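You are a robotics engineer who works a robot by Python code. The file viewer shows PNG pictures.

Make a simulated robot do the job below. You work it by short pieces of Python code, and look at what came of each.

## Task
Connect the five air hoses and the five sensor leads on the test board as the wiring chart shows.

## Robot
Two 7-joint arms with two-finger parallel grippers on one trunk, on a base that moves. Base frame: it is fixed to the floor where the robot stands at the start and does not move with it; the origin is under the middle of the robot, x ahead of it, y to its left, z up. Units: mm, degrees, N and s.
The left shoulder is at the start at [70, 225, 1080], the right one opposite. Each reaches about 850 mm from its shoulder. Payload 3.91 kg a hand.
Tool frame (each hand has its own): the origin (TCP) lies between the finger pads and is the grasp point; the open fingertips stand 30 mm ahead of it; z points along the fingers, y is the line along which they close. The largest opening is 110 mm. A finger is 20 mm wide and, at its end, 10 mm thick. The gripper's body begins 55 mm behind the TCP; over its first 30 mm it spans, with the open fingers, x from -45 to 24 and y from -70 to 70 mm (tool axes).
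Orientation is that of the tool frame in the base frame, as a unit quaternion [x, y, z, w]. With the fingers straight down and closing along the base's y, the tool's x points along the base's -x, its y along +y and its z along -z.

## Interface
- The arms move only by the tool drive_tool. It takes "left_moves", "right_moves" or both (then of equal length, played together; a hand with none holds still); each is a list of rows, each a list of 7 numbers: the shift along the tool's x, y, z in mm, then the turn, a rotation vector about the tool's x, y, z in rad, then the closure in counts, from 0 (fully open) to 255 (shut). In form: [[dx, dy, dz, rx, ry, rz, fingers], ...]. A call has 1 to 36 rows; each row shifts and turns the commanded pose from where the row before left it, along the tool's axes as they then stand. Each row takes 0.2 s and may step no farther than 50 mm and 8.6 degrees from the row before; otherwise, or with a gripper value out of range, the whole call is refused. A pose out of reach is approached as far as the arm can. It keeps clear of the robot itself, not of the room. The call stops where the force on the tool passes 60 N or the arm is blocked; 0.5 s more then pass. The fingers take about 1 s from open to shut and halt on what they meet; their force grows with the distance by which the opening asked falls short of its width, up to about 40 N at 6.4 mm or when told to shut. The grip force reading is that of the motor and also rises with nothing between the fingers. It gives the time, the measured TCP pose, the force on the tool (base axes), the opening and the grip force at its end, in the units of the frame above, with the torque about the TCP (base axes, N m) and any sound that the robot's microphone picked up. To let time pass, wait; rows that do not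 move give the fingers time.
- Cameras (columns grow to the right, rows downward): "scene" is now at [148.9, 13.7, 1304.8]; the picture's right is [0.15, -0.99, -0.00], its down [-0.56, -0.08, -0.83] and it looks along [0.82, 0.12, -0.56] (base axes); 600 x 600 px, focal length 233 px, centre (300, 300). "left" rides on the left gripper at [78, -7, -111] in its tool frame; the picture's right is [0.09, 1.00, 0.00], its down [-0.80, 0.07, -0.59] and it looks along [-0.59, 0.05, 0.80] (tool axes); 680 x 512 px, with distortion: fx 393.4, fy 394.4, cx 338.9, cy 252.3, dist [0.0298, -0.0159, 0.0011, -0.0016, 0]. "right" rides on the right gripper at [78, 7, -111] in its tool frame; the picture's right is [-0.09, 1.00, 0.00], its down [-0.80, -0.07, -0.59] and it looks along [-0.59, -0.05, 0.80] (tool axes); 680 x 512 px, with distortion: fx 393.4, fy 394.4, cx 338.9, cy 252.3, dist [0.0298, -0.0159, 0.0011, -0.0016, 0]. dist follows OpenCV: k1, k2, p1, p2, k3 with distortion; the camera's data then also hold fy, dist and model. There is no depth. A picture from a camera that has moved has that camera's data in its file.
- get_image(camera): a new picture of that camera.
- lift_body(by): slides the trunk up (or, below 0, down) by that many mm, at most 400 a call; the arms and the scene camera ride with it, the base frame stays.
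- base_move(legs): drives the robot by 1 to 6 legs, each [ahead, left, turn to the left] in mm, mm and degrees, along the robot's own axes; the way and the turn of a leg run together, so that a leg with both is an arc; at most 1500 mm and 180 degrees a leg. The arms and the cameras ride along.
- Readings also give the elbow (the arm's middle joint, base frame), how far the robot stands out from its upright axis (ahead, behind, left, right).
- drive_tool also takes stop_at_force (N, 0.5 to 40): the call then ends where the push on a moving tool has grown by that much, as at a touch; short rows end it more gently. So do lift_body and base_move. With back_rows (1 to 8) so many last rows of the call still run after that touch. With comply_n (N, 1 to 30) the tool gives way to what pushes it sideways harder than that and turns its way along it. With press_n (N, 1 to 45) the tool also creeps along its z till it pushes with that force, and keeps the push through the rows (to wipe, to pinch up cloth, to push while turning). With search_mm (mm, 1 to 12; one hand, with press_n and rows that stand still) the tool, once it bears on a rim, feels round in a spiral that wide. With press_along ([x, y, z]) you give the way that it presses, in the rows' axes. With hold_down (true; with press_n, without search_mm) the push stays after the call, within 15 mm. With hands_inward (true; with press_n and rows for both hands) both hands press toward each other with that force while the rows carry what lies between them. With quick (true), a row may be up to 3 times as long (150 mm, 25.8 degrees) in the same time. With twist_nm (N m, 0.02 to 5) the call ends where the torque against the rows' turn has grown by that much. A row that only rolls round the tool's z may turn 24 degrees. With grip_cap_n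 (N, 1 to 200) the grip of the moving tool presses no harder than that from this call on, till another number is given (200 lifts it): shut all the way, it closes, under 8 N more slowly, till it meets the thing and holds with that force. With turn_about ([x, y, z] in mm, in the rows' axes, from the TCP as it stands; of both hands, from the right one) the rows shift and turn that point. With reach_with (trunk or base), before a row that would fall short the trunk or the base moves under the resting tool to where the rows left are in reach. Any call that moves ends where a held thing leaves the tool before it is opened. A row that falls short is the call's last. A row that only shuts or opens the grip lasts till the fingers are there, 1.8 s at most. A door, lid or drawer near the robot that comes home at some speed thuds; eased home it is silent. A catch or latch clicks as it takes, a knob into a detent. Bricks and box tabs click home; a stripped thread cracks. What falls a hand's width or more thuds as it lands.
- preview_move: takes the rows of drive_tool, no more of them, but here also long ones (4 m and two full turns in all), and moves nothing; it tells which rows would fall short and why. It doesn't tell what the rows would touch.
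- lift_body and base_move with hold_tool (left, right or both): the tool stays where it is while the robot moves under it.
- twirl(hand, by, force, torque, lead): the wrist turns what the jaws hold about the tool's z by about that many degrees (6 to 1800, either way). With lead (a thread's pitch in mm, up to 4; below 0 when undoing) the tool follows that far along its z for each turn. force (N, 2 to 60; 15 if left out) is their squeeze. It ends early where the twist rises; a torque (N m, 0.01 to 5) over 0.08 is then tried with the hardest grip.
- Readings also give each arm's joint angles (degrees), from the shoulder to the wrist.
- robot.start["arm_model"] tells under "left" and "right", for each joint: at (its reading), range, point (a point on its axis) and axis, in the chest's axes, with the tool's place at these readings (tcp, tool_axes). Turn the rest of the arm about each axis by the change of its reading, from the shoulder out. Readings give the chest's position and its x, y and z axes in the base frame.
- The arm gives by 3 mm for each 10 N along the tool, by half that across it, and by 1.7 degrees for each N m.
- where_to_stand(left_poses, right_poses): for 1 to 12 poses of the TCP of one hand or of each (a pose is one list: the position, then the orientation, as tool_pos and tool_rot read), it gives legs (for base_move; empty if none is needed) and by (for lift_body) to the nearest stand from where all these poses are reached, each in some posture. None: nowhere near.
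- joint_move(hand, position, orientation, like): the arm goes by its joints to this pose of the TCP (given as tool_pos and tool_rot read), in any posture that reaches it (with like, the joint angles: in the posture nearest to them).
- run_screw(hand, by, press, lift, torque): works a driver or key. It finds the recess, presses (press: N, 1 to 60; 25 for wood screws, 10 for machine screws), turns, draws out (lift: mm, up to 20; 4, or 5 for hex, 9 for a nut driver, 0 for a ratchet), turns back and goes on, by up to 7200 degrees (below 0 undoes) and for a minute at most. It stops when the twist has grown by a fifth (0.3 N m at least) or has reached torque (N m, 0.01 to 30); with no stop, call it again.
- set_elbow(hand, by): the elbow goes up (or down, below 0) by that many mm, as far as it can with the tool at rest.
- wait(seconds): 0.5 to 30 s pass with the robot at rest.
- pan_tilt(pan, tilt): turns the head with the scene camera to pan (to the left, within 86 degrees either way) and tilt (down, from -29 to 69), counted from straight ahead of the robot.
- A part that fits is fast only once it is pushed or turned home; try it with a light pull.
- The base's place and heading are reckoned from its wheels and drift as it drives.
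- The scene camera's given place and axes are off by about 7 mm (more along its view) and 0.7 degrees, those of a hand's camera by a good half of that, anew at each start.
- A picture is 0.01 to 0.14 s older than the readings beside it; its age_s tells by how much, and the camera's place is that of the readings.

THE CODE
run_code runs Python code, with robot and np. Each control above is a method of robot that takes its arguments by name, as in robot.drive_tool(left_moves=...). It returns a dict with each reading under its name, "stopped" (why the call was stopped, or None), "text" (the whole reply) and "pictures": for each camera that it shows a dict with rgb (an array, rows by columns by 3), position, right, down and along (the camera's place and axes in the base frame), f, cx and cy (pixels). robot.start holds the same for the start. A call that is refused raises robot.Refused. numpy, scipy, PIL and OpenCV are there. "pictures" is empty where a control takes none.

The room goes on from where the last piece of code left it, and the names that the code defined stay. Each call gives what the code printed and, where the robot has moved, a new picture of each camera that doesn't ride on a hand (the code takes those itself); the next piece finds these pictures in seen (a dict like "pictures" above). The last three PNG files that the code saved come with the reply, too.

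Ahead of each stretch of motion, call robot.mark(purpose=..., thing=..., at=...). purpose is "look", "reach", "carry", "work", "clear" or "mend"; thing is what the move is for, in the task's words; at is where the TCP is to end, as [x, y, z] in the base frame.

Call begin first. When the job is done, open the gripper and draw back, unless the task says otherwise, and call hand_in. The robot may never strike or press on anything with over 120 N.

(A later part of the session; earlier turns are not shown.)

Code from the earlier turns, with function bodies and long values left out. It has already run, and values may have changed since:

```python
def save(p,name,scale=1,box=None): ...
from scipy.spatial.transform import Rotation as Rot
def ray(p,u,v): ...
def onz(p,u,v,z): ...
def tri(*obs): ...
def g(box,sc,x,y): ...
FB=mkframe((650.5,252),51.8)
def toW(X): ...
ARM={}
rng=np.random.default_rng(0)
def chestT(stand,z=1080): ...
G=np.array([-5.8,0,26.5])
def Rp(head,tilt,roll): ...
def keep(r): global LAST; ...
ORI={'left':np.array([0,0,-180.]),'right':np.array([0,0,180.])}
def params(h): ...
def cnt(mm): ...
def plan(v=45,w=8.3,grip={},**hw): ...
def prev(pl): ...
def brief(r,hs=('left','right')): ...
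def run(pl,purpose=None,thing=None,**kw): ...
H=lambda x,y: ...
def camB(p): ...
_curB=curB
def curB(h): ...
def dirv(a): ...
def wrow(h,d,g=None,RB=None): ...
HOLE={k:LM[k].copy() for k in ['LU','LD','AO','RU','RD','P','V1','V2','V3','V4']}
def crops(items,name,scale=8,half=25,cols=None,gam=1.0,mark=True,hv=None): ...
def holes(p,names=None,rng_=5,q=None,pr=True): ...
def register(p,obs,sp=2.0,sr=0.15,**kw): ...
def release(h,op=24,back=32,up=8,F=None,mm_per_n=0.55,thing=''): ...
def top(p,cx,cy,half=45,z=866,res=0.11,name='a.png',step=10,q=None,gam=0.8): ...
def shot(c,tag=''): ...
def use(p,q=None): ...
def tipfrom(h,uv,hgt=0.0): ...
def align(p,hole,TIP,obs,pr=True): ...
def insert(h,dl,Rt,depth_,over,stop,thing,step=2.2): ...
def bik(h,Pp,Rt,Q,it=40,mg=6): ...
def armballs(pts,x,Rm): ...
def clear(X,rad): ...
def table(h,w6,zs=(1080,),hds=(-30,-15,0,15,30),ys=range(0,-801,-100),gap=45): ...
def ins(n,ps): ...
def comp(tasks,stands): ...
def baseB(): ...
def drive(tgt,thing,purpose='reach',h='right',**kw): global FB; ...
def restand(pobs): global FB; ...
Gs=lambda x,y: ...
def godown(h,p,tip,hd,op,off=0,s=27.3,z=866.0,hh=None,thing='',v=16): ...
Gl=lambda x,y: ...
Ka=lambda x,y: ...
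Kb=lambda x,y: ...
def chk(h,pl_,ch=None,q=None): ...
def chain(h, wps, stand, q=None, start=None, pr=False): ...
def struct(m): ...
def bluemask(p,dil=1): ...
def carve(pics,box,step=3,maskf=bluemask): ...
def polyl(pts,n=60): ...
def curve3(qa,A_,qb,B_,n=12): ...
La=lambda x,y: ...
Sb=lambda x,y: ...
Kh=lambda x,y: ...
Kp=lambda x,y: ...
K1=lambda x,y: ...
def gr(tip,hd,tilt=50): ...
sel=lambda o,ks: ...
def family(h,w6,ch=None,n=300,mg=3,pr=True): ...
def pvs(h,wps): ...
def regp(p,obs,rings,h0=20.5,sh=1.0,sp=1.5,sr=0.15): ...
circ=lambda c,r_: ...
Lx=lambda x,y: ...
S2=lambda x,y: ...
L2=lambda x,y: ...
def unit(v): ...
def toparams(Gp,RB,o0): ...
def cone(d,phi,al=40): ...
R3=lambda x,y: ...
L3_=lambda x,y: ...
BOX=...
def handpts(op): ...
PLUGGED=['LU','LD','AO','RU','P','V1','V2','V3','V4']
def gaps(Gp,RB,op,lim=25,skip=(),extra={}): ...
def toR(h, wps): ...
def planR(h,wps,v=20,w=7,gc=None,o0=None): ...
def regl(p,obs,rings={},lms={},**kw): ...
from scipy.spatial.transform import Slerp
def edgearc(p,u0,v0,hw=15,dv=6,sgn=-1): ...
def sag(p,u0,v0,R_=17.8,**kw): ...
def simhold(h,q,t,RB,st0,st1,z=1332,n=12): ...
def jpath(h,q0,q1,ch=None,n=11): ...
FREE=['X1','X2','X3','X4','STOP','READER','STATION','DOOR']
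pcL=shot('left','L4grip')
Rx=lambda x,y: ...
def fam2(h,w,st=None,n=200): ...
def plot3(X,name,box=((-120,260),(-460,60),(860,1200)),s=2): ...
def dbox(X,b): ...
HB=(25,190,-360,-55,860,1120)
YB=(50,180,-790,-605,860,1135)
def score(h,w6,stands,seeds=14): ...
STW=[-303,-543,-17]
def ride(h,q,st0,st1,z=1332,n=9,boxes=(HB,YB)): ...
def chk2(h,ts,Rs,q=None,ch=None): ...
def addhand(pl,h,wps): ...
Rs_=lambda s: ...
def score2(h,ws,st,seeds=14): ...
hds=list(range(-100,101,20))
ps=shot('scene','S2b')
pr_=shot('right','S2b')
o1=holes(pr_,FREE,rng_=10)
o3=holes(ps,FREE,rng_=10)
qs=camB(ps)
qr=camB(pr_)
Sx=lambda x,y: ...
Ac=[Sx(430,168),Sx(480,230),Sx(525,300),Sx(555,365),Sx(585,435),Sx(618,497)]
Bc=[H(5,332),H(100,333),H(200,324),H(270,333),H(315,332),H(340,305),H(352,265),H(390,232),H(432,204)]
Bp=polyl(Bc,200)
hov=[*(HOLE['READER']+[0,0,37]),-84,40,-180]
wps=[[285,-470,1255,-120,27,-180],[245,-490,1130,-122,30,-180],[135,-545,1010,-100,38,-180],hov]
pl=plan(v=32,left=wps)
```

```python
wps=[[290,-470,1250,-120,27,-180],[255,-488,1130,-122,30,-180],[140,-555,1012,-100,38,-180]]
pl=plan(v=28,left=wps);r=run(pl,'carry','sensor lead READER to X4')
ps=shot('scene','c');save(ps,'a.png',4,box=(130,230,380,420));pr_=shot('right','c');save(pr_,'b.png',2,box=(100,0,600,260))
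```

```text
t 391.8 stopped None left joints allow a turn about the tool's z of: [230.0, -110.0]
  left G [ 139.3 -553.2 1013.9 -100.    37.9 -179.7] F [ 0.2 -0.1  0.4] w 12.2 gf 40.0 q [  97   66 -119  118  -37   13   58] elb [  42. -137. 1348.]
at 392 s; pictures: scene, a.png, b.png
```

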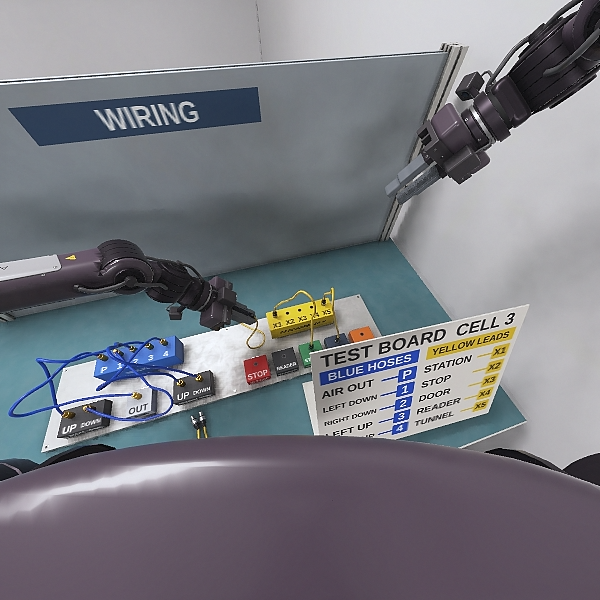

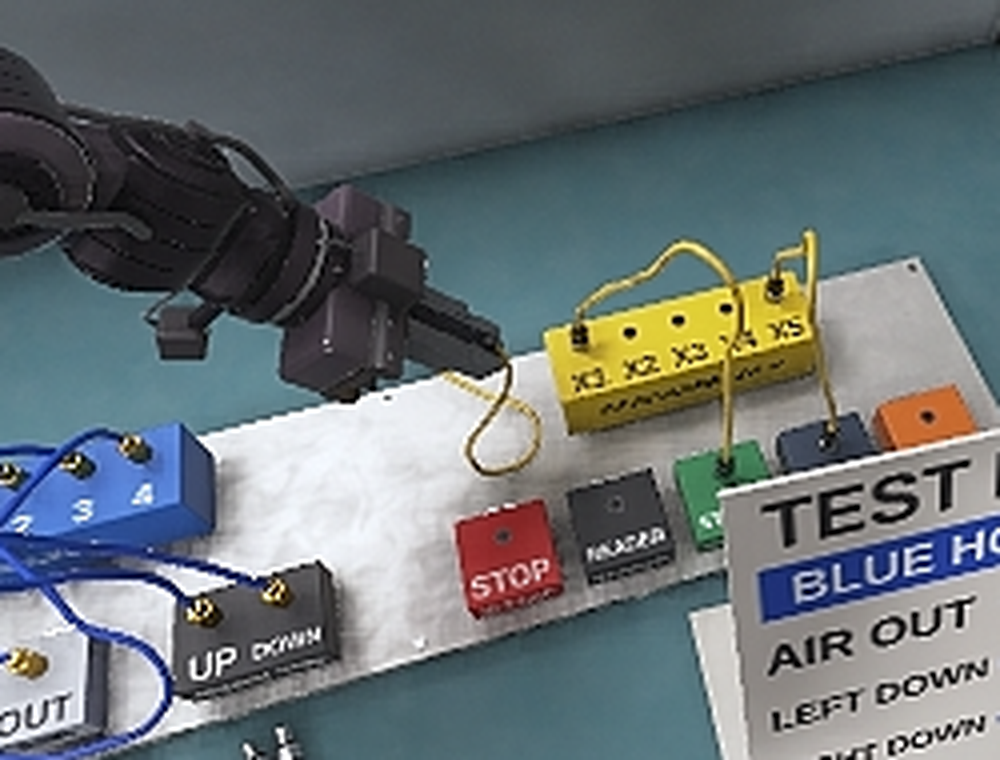

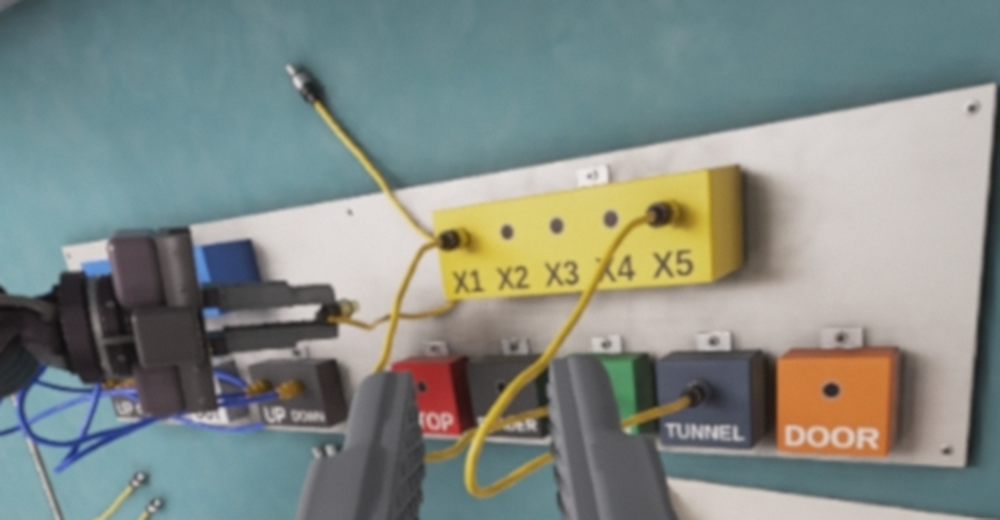

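```python
hov=[*(HOLE['READER']+[0,0,37]),-88,40,-180]
pl=plan(v=24,left=[[75,-590,975,-90,40,-180],hov]);r=run(pl,'carry','sensor lead READER to X4')
pa=shot('left','hovREA');save(pa,'b.png',1.5);pr_=shot('right','c');save(pr_,'a.png',2,box=(100,0,600,260))
o=holes(pa,FREE);crops([(pa,(340,185))],'c.png',6,35,gam=0.7,mark=False,hv=70)
```

```text
t 393.8 stopped None left joints allow a turn about the tool's z of: [240.0, -110.0]
  left G [  56.3 -607.7  937.9  -88.2   39.8 -180.6] F [-0.1  0.6  0.4] w 12.2 gf 39.7 q [  80   58 -122  126  -17  -14   66] elb [  64. -165. 1297.]
X2 [ 2.2 -2.7] 0.50 0.68 | X3 [ 1.9 -2.9] 0.32 0.64 | X4 [ 1.5 -2.1] 0.21 0.63 | READER [-4.7  4.8] 0.27 0.28 | DOOR [ 3.3 -1. ] 0.18 0.25 |
at 395 s; pictures: scene, b.png, a.png, c.png
```

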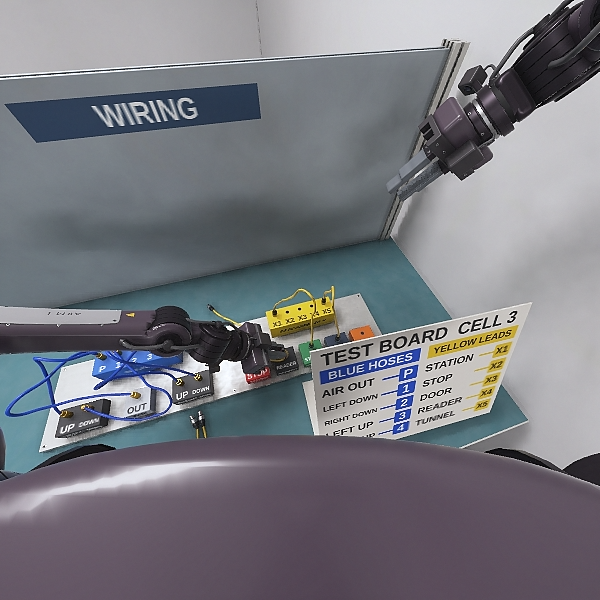

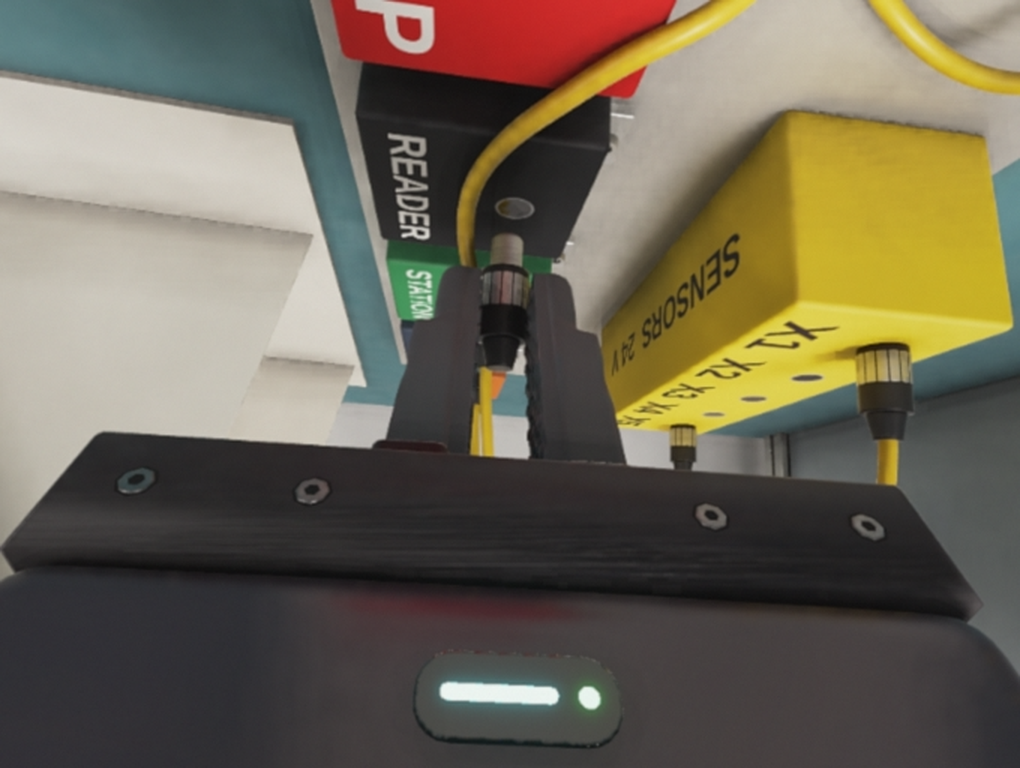

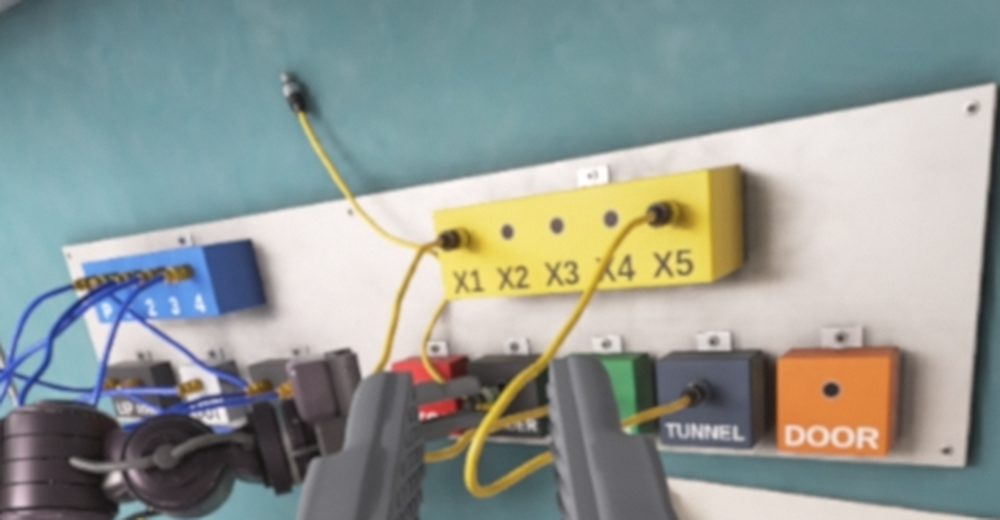

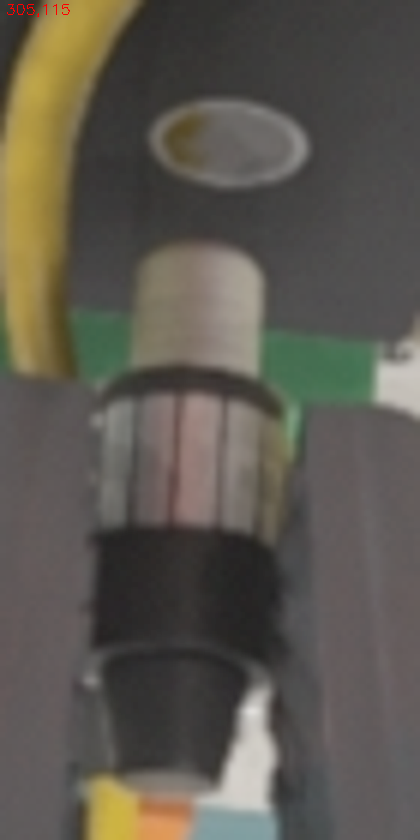

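```python
pl=plan(v=20,w=7,left=[[57.5,-608,939,-125,40,-180]]);prev(pl);lg=chk2('left',pl['left']['ts'],pl['left']['Rs']);print(gaps([57,-608,918],Rp(-125,40,-180),13,lim=25))
r=run(pl,'carry','sensor lead READER to X4')
pa=shot('left','hovREA');save(pa,'b.png',1.5);ps=shot('scene','c');save(ps,'a.png',6,box=(190,270,350,410))
o=holes(pa,FREE);crops([(pa,(340,185))],'c.png',6,35,gam=0.7,mark=False,hv=70)
```

```text
7 rows; every row is in reach
left chart 54 hoses 12 err 0 qmin [  78.   49. -120.  108.  -39.  -14.   40.] qmax [  81.   58. -112.  125.  -18.   17.   66.] end [  81.   49. -112.  108.  -39.   17.   40.]
f+1/READER 3 f-1/READER 3 body/plugX1 22
t 396.9 stopped None left joints allow a turn about the tool's z of: [220.0, -140.0]
  left G [  57.8 -610.5  937.1 -124.4   40.1 -179.4] F [ 0.3  0.2 -0.5] w 12.2 gf 39.8 q [  90   47 -124  111  -30   18   44] elb [  96. -214. 1319.]
X2 [4.6 4.8] 0.37 0.16 | X3 [ 0.6 -0.5] 0.34 0.66 | X4 [0.6 0. ] 0.42 0.67 | READER [ 2.2 -1.3] 0.29 0.58 | DOOR [2.  2.5] 0.06 0.62 |
at 397 s; pictures: scene, b.png, a.png, c.png
```

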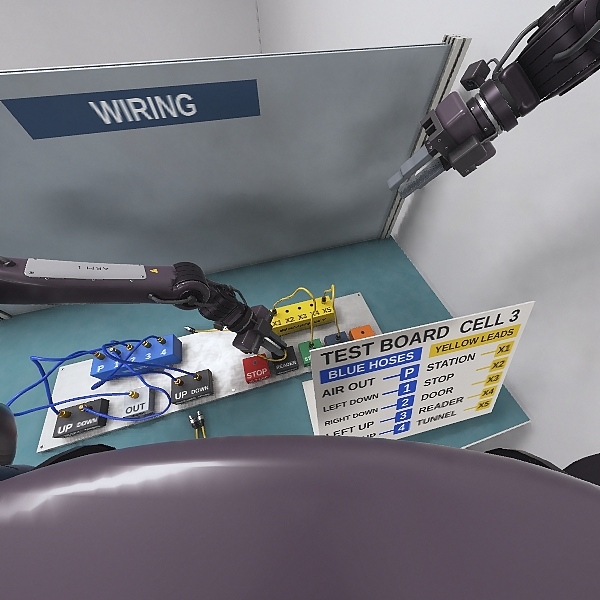

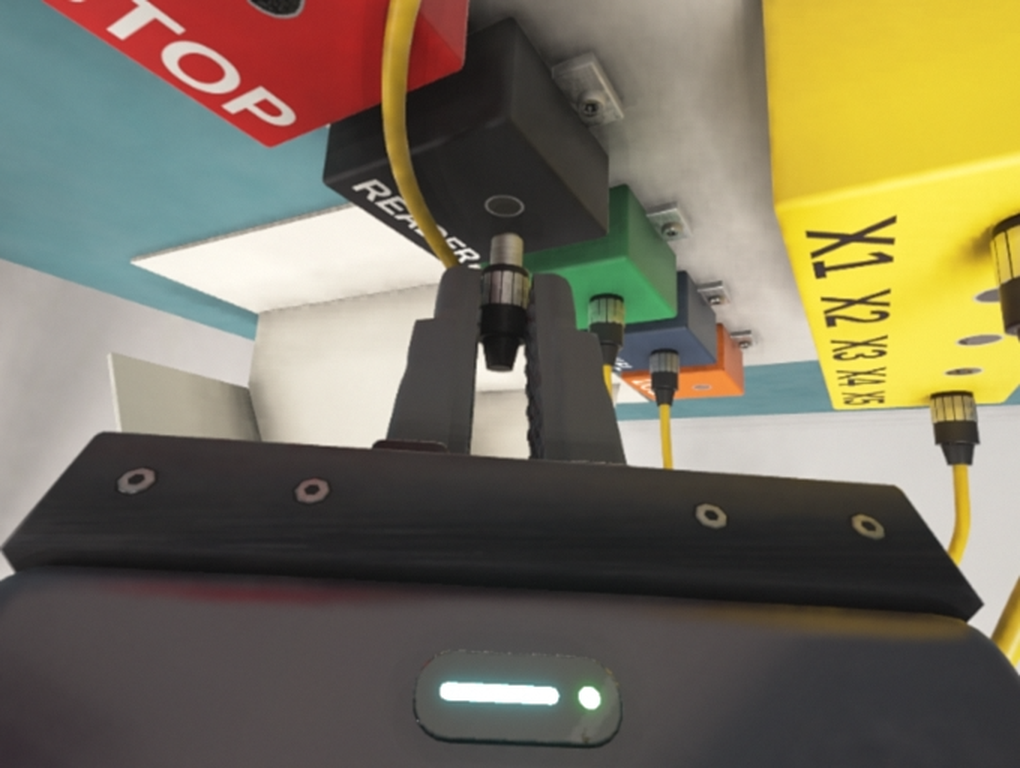

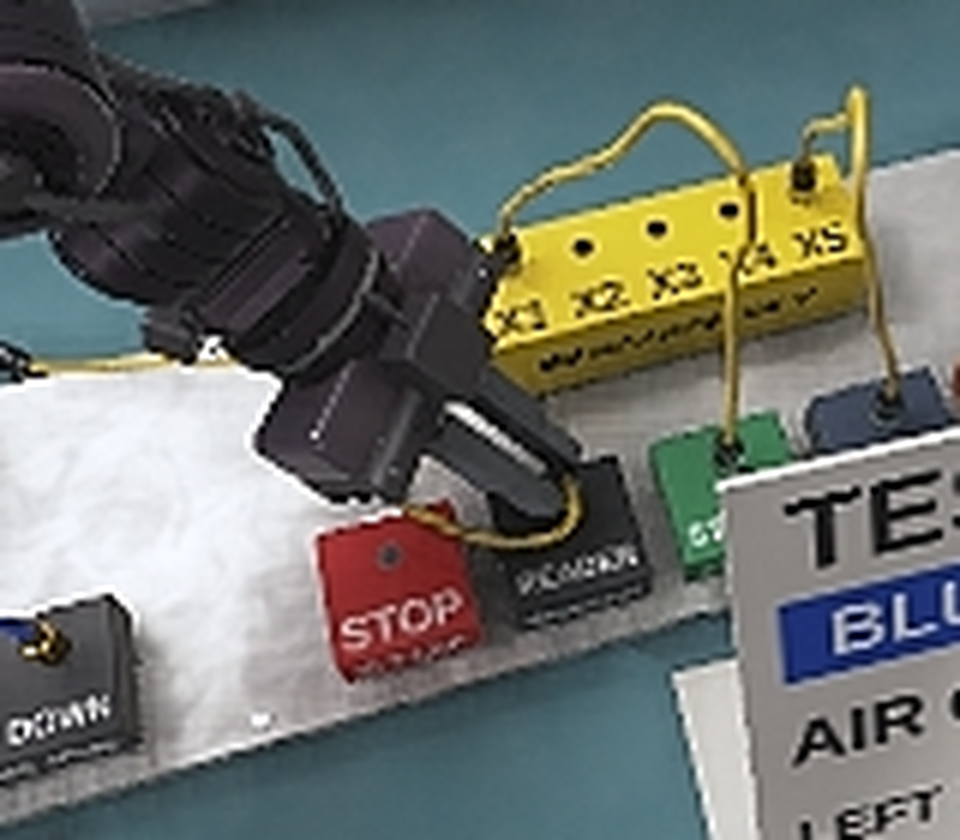

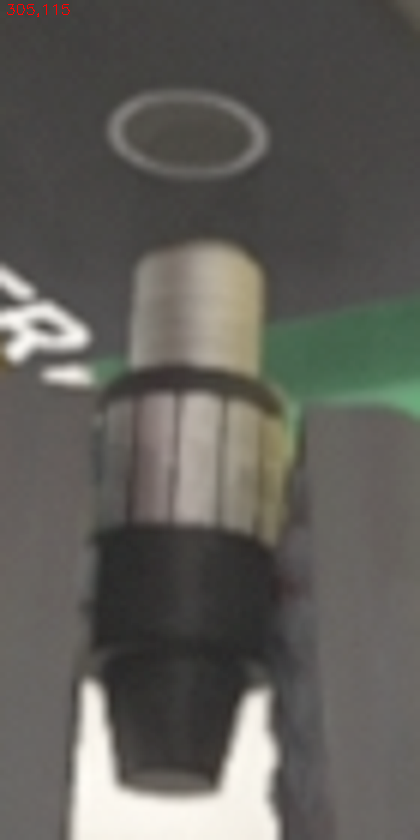

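```python
o=sel(o,['X3','X4']);o['READER']=np.array([336.0,136.8])
TIP,s_=tipfrom('left',(338.2,154.3),-0.5);print(TIP,s_)
dl,t,Rt=align(pa,'READER',TIP,o)
r=insert('left',dl,Rt,12,10.5,22,'sensor lead READER to X4',step=2.6)
pa=shot('left','inREA');crops([(pa,(340,185))],'c.png',6,45,gam=0.7,mark=False,hv=70)
```

```text
[12.26 -0.11 48.8 ] 28.684688969892836
reg shift [-1.13  2.9   1.1 ] [ 0.03 -0.04  0.2 ] res [ 0.  -0.1  0.1  0.  -0.2  0.1]
delta [-0.93  1.23 -7.93] axis [ 0. -0. -1.]
t 399.7 stopped None left joints allow a turn about the tool's z of: [220.0, -140.0] heard: snap
  left G [  57.8 -609.4  917.5 -124.7   40.9 -179.5] F [-1.2  3.5 21. ] w 12.2 gf 40.6 q [  87   45 -124  107  -28   19   42] elb [  99. -217. 1307.]
at 400 s; pictures: scene, c.png
```

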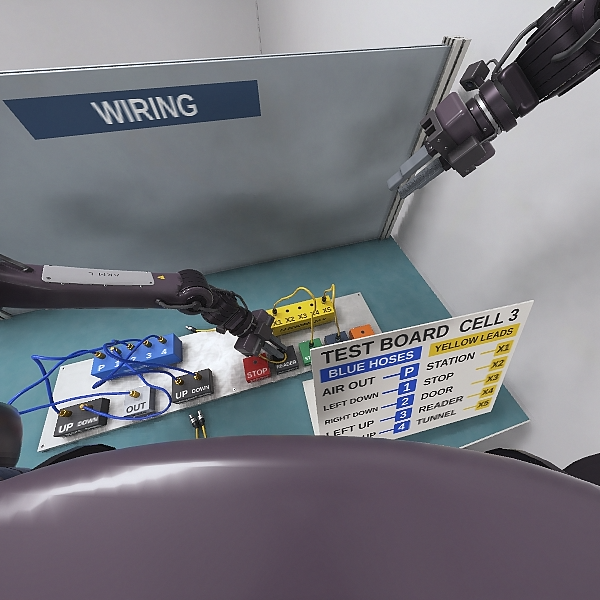

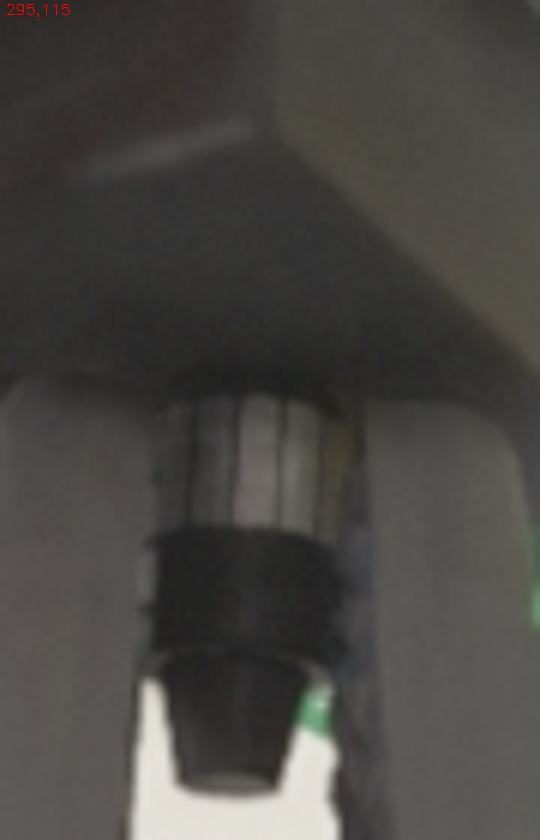

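```python
PLUGGED.append('READER');FREE.remove('READER')
r=release('left',op=22,back=30,up=35,thing='sensor lead READER to X4')
pr_=shot('right','relREA');ps=shot('scene','relREA');save(pr_,'a.png',3,box=(120,20,440,260));save(ps,'b.png',5,box=(140,270,340,410))
```

```text
t 401.7 stopped None left joints allow a turn about the tool's z of: [220.0, -140.0]
  left G [  74.6 -583.9  956.2 -124.5   39.8 -179.2] F [-0.3  0.7  0.2] w 21.9 gf 0.0 q [  92   51 -124  111  -34   21   41] elb [  88. -194. 1335.]
at 402 s; pictures: scene, a.png, b.png
```

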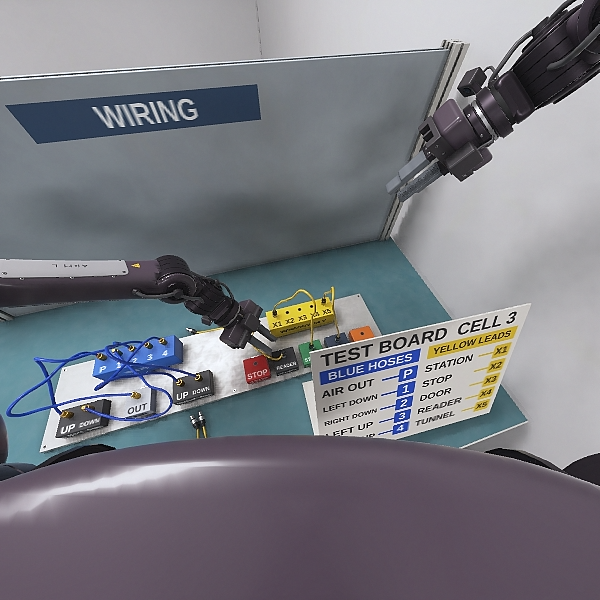

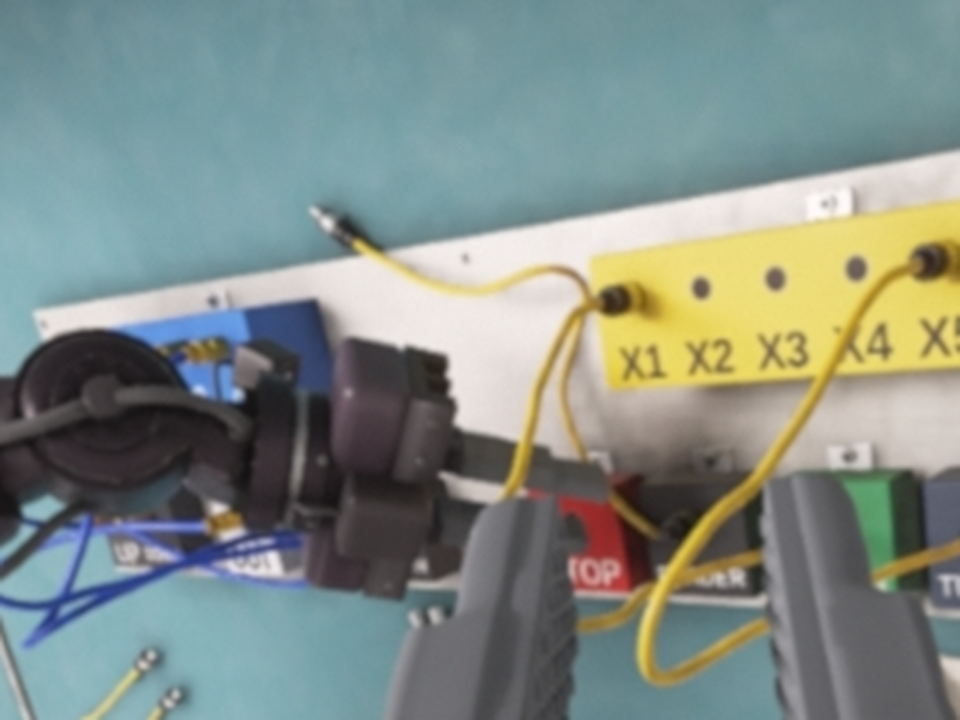

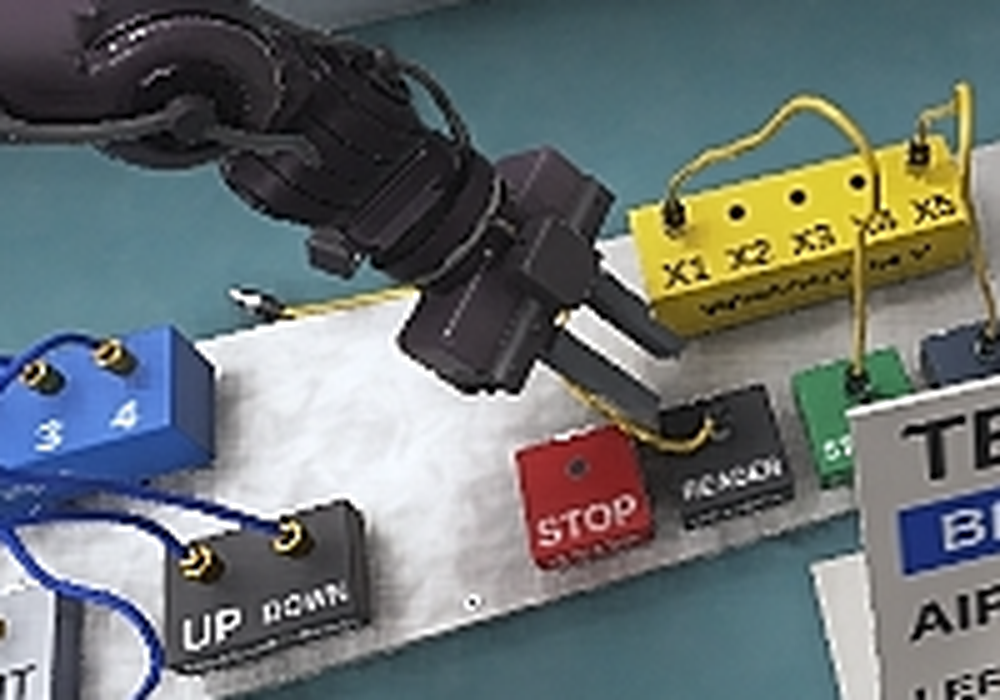

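```python
qr=register(pr_,holes(pr_,['X2','X3','X4','DOOR'],pr=False));qs=register(ps,holes(ps,['X2','X3','X4','STOP','DOOR'],pr=False))
Rx=lambda x,y:g((120,20),3,x,y);Sx=lambda x,y:g((140,270),5,x,y)
T,e1=tri((qr,*Rx(311,208)),(qs,*Sx(231,290)));Bo,e2=tri((qr,*Rx(356,243)),(qs,*Sx(280,313)));d=unit(T-Bo)
print(T,e1,Bo,e2,np.linalg.norm(T-Bo),np.degrees(np.arctan2(d[1],d[0])),np.degrees(np.arcsin(-d[2])))
Gp=T-27*d;hd=np.degrees(np.arctan2(d[1],d[0]))
for dh in (0,-12):
    w=[*Gp,hd+dh,34,0];print(dh,gaps(Gp,Rp(*w[3:]),22,lim=25));family('left',w,n=200)
```

```text
reg shift [-0.31  0.15 -0.87] [ 0.   -0.01 -0.04] res [ 0.1  0.1  0.1 -0.1  0.  -0.  -0.1  0. ]
reg shift [-0.96 -0.02 -0.34] [ 0.06 -0.01  0.06] res [ 0.   0.   0.  -0.   0.  -0.   0.   0.2 -0.1 -0.1]
[ 242.34 -338.72  870.12] [0.7, 0.7] [ 219.1  -366.36  866.51] [1.1, 1.1] 36.286616978337214 49.94502052313881 -5.707974799989286
0 f-1/board -3 f+1/table 2 f-1/table 2 f+1/board 16 body/mani 18 body/plugV4 21 f-1/mani 21
   [  95.   28. -144.   98.  -64.  -26.   51.] elb [ 128. -307. 1343.] clear 185
   [  86.   36. -130.   96.  -72.  -34.   44.] elb [ 118. -266. 1308.] clear 196
   [  16.   36.  -55.   94.   81.  -94. -143.] elb [ -43. -216. 1100.] clear 150
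   [  76.   42. -115.   95.  -78.  -41.   39.] elb [ 103. -239. 1274.] clear 196
   [  4. -20.   6.  95.  77. -40. 159.] elb [-161. -456. 1057.] clear 92
   [  9.  28. -16.  94. -81. -94. -17.] elb [ -70. -237. 1077.] clear 196
   [  5.  32. -19. 100. -55. -92. -38.] elb [ -85. -212. 1084.] clear 196
   [  2.  36. -23. 103. -25. -91. -62.] elb [ -95. -194. 1091.] clear 196
   [  10.   38.  -48.   99.   59.  -92. -125.] elb [ -63. -201. 1099.] clear 165
   [  3.  39. -33. 104.  14. -91. -91.] elb [ -90. -186. 1098.] clear 196
-12 f-1/board -1 f+1/table 2 f-1/table 2 body/plugV4 6 body/mani 7 f+1/board 13 f-1/mani 19
   [  95.   33. -144.  103.  -59.  -35.   37.] elb [ 123. -278. 1343.] clear 193
   [  86.   42. -130.  102.  -65.  -42.   30.] elb [ 108. -238. 1310.] clear 198
   [  76.   48. -115.  101.  -70.  -48.   23.] elb [  91. -211. 1278.] clear 198
   [ 29.  50. -53.  99. -78. -71.  -3.] elb [   2. -174. 1164.] clear 198
   [  65.   51. -101.  100.  -73.  -53.   18.] elb [  72. -193. 1249.] clear 198
   [ 41.  52. -69.  99. -78. -65.   5.] elb [  27. -175. 1191.] clear 198
   [ -3. -11.  -1. 101.  71. -49. 160.] elb [-184. -408. 1043.] clear 116
   [   0.   26.  -33.  100.   73.  -77. -161.] elb [-117. -238. 1064.] clear 142
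   [  -1.   35.  -35.  104.   49.  -82. -133.] elb [-108. -196. 1087.] clear 173
   [  -3.   40.  -31.  107.   19.  -83. -106.] elb [-110. -174. 1101.] clear 198
   [ -3.  41. -26. 107.  -6. -83. -84.] elb [-107. -168. 1106.] clear 198
   [ -2.  42. -25. 107. -20. -83. -72.] elb [-101. -168. 1108.] clear 198
   [  1.  42. -24. 106. -35. -83. -58.] elb [ -91. -169. 1110.] clear 198
   [  5.  43. -26. 104. -50. -82. -44.] elb [ -76. -172. 1114.] clear 198
   [ 13.  44. -32. 101. -68. -79. -24.] elb [ -47. -175. 1125.] clear 198
at 402 s; pictures: none, as the robot has not moved
```

```python
t0,R0=curB('left');Rf=Rp(52,38,0);sl=Slerp([0,1],Rot.from_matrix(np.array([R0,Rf])))
W=[([150,-470,985],sl(0.55).as_matrix()),([228,-357,915],Rf)]
pl=planR('left',W,v=35,w=8,gc=cnt(22),o0=[52,38,0]);prev(pl);lg=chk2('left',pl['left']['ts'],pl['left']['Rs'])
print([gaps(t+Rm@G,Rm,24,lim=25) for t,Rm in zip(pl['left']['ts'],pl['left']['Rs'].as_matrix())])
r=run(pl,'reach','sensor lead READER to X4')
pb=shot('left','L2b');save(pb,'b.png',1.5);top(pb,228,-355,half=45,z=869);pr_=shot('right','L2b');save(pr_,'c.png',3,box=(120,20,440,260))
```

```text
11 rows; every row is in reach
left chart 93 hoses -18 err 0 qmin [  91.   32. -134.  101.  -78.  -29.   40.] qmax [ 105.   52. -119.  116.  -35.   21.   54.] end [  94.   32. -134.  101.  -78.  -29.   54.]
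['', '', '', '', '', '', '', '', '', '', '', 'f-1/mani 22']
t 404.4 stopped None left joints allow a turn about the tool's z of: [230.0, -120.0]
  left G [ 225.7 -355.8  914.    52.2   37.8    0. ] F [-0.6 -0.1  0.1] w 21.9 gf 0.0 q [ 100   29 -141  104  -74  -25   57] elb [ 124. -299. 1363.]
at 404 s; pictures: scene, b.png, a.png, c.png
```

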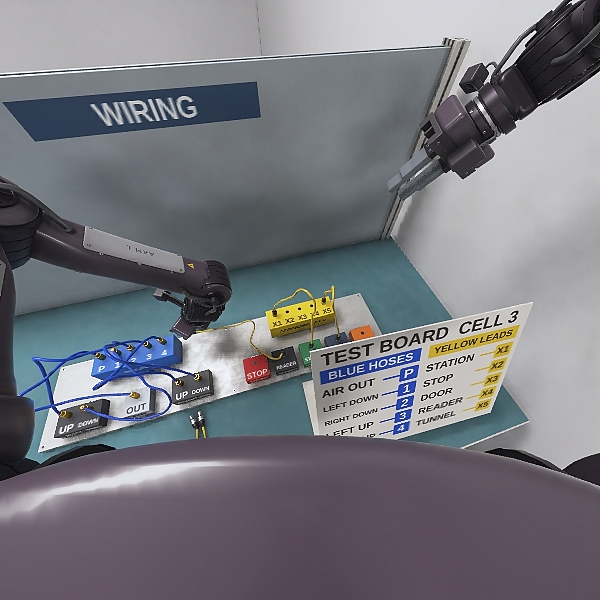

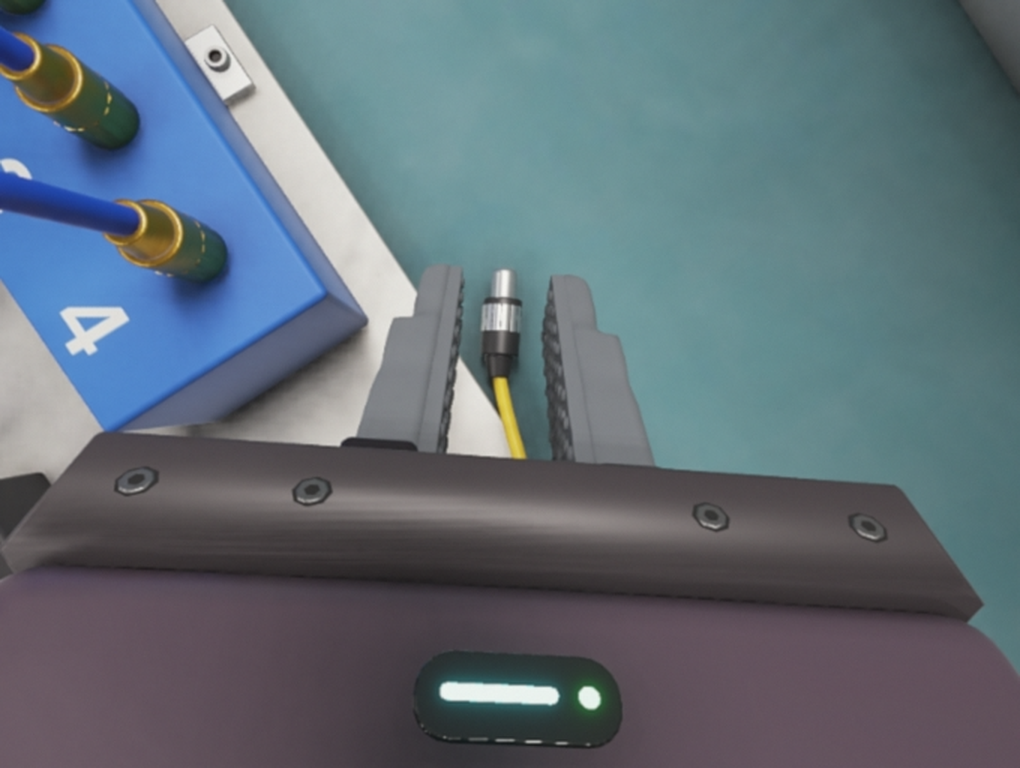

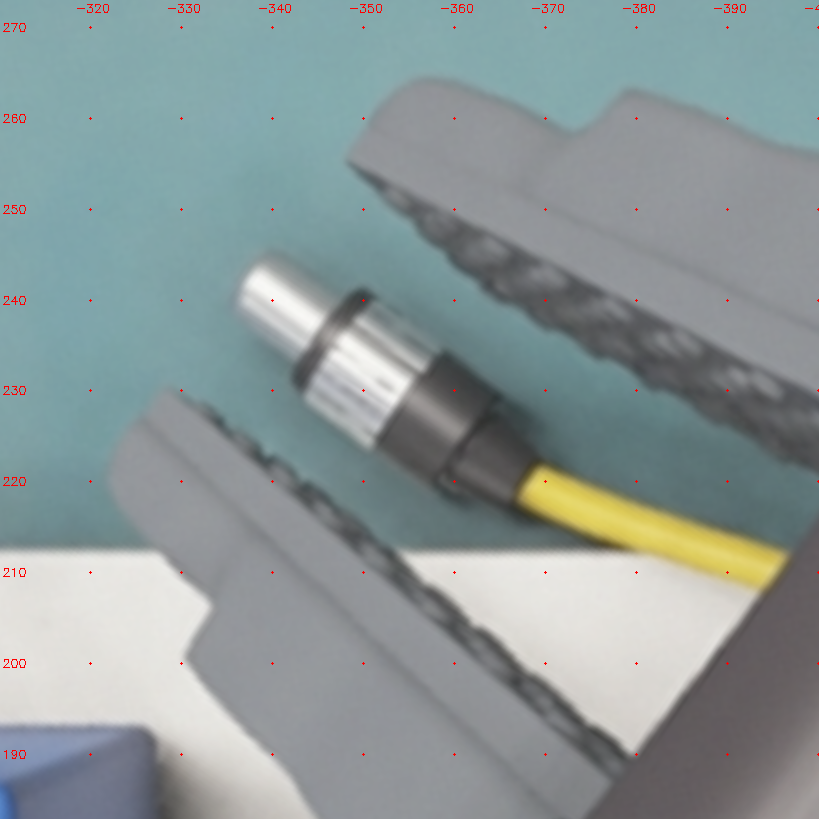

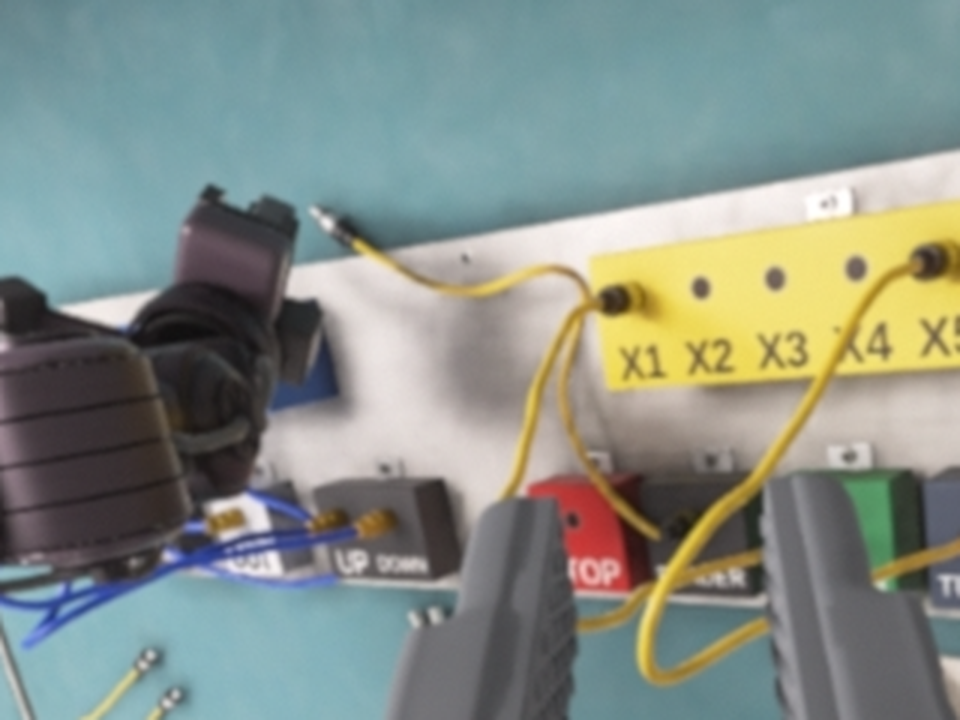

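```python
ql=camB(pb);ql['position']=ql['position']+[-2.2,0,0];qr=register(pr_,holes(pr_,['X2','X3','X4','DOOR'],pr=False))
T,e1=tri((ql,*H(504,269)),(qr,*Rx(310,207)));Bo,e2=tri((ql,*H(500,378)),(qr,*Rx(355,242)));print(T,e1,Bo,e2)
def ringangle(p,q,u0,v0,R_,sgn,**kw):
    s=sag(p,u0,v0,R_=R_,sgn=sgn,**kw);a=float(s.split('angle')[1].split()[0]);return s
print(ringangle(pb,ql,333.5,220,13,-1,hw=10,dv=4),'|',ringangle(pb,ql,334.3,202,13,1,hw=10,dv=3))
dd=ray(ql,333.5,221)[1];print('view angle for a level plug',np.degrees(np.arcsin(dd@dirv(53.3))))
dd=ray(camB(pcL),336,206)[1];print('ref',np.degrees(np.arcsin(dd@dirv(-107.4))))
use(pb,ql)
T=onz(ql,*H(504,269),866);Bo=onz(ql,*H(500,378),869);print(T,Bo);d=unit(T-Bo)
for off,z in ((3.5,880),(5,877),(7.5,872),(9,867)):
    Gp=T-26.5*dirv(53.3)+off*dirv(-36.7);Gp[2]=z;print(off,Gp.round(1),gaps(Gp,Rp(53.3,46,0),22,lim=16))
```

```text
reg shift [-0.12 -0.1  -0.92] [-0.   -0.02 -0.03] res [ 0.1  0.1  0.1 -0.1  0.  -0.  -0.1  0. ]
[ 241.58 -336.57  867.76] [1.0, 1.0] [ 218.37 -368.08  867.43] [0.5, 0.5]
centre v 221.6 slope 0.045 angle 8.4 rms 0.16 | centre v 204.4 slope 0.062 angle 11.0 rms 0.29
view angle for a level plug 6.172644736534942
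ref 20.73273994710266
[ 240.8 -336.4  866. ] [ 217.78 -368.08  869.  ]
3.5 [ 227.8 -359.7  880. ] f-1/board 3 f+1/table 15 f-1/table 15
5 [ 229.  -360.6  877. ] f-1/board 1 f+1/table 12 f-1/table 12
7.5 [ 231.  -362.1  872. ] f-1/board 2 f+1/table 7 f-1/table 7
9 [ 232.2 -363.   867. ] f-1/board -0 f+1/table 2 f-1/table 2
at 404 s; pictures: none, as the robot has not moved
```

```python
def gp_(off,z,s=26.5): X=T-s*dirv(53.3)+off*dirv(-36.7);return [X[0],X[1],z,53.3,48,0]
for off,z in ((2.5,881),(6,875),(10,869.5),(11,866.8)): print(off,gaps(gp_(off,z)[:3],Rp(53.3,48,0),21,lim=8))
ORI['left']=np.array([52,38,0.]);use(pb,ql)
pl=plan(v=8,grip={'left':cnt(21)},left=[gp_(2,895),gp_(2.5,881),gp_(6,875),gp_(10,869.5),gp_(11,866.8)]);r=run(pl,'reach','sensor lead READER to X4',stop_at_force=8)
p1=shot('left','low');crops([(p1,(340,205)),(pcL,(340,205))],'a.png',4,60,gam=0.8,mark=False,hv=75)
```

```text
2.5 f-1/board 3
6 f-1/board 1
10 f-1/board 1 f+1/table 4 f-1/table 4
11 f+1/table 1 f-1/table 1 f-1/board 2
t 407.3 stopped stopped in row 8 (left hand): the force on the tool changed by as much as was asked; the commanded pose now lies on the row's line, as far along as the tool got left joints allow a turn about the tool's z of: [230.0, -110.0] stopped in row 8 (left hand): the force on the tool changed by as much as was asked; the commanded pose now lies on the row's line, as far along as the tool got
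  left G [ 237.1 -365.4  870.3   53.3   48.1    0.2] F [-0.   0.4  0.1] w 20.8 gf 0.1 q [  88   16 -142   89  -80  -27   65] elb [ 129. -369. 1303.]
at 408 s; pictures: scene, a.png
```

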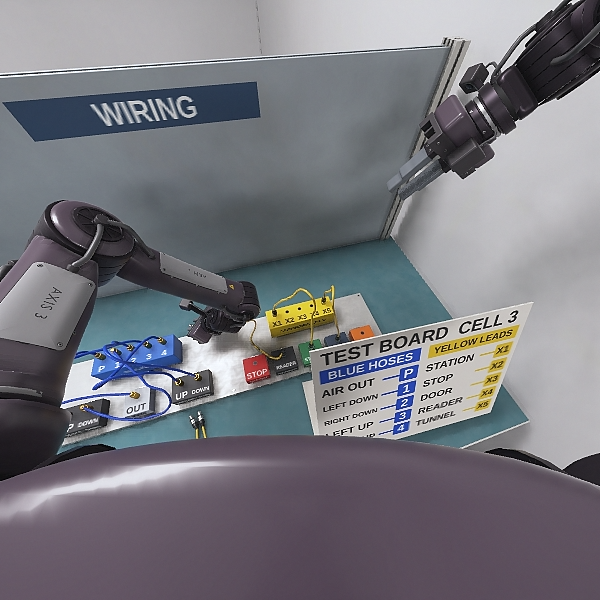

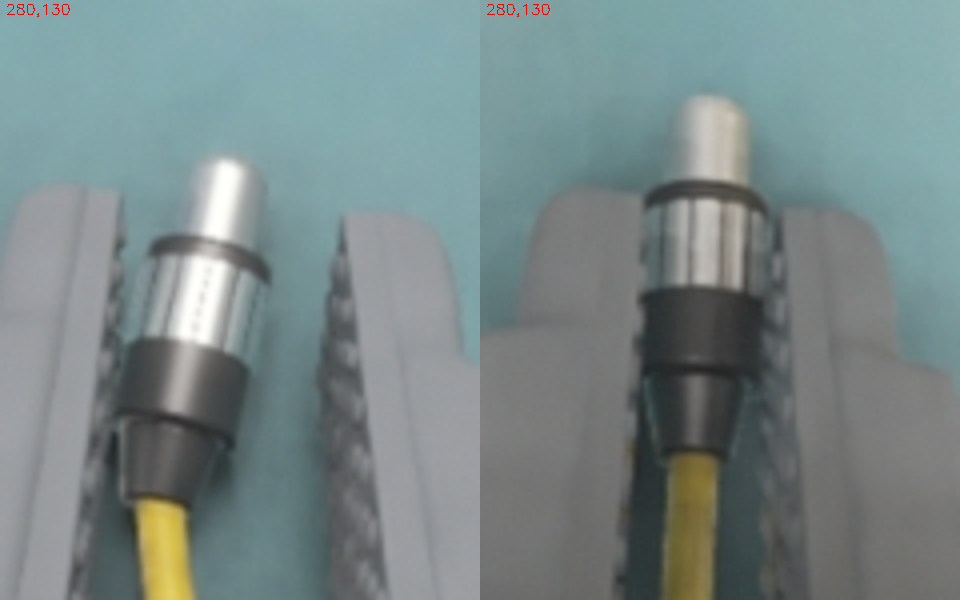

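```python
t,Rt=_curB('left');lat=dirv(-36.7);fw=dirv(53.3)
rows=[wrow('left',lat*5+[0,0,0.3],RB=Rt),wrow('left',lat*4-fw*2+[0,0,-1.6],RB=Rt),wrow('left',lat*1-fw*2+[0,0,-2.2],RB=Rt)]
robot.mark(purpose='reach',thing='sensor lead READER to X4',at=list(map(float,toW(t+lat*10-fw*4+[0,0,-3.5]))))
r=keep(robot.drive_tool(left_moves=rows,stop_at_force=8));brief(r,['left'])
p1=shot('left','low');crops([(p1,(340,205)),(pcL,(340,205))],'a.png',4,60,gam=0.8,mark=False,hv=75)
```

```text
t 408.4 stopped None left joints allow a turn about the tool's z of: [230.0, -110.0]
  left G [ 243.6 -375.2  869.    53.7   48.     0.4] F [0.1 0.5 0.2] w 20.8 gf 0.0 q [  87   14 -142   86  -80  -26   64] elb [ 127. -376. 1304.]
at 408 s; pictures: scene, a.png
```

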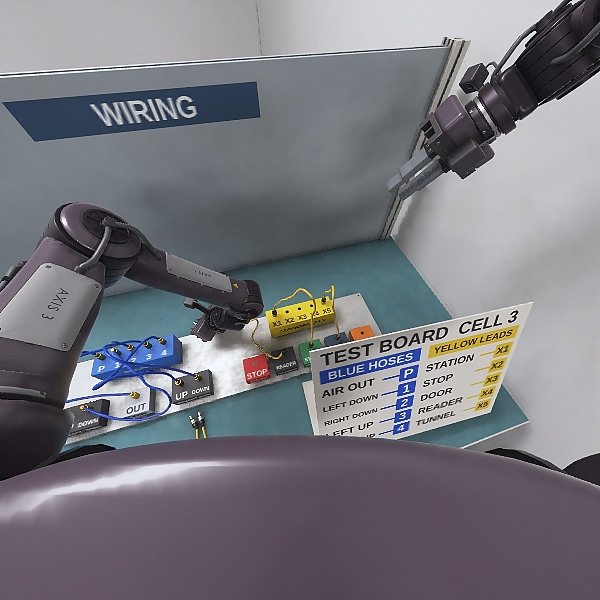

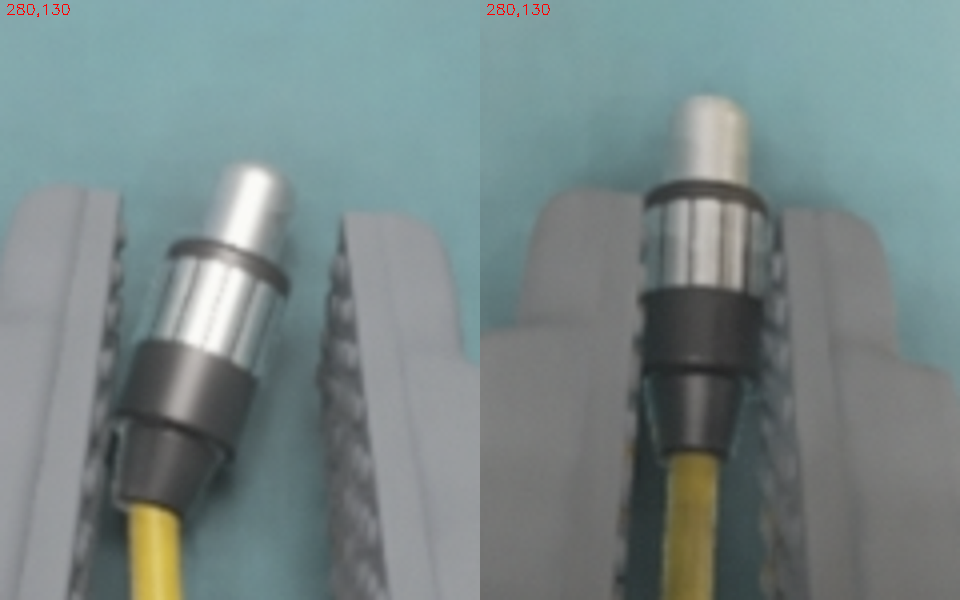

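```python
t,Rt=_curB('left')
rows=[wrow('left',-lat*2.5-fw*2+[0,0,-1],RB=Rt),wrow('left',-fw*3.5+[0,0,-1.8],RB=Rt)]
robot.mark(purpose='reach',thing='sensor lead READER to X4',at=list(map(float,toW(t-lat*2.5-fw*5.5+[0,0,-2.8]))))
r=keep(robot.drive_tool(left_moves=rows,stop_at_force=8));brief(r,['left'])
p1=shot('left','low');crops([(p1,(340,205)),(pcL,(340,205))],'a.png',4,60,gam=0.8,mark=False,hv=75)
```

```text
t 409.3 stopped None left joints allow a turn about the tool's z of: [230.0, -110.0]
  left G [ 237.9 -378.   865.9   53.4   48.3    0.2] F [1.9 1.3 3.1] w 20.9 gf 0.6 q [  86   14 -142   86  -80  -26   65] elb [ 129. -383. 1298.]
at 409 s; pictures: scene, a.png
```

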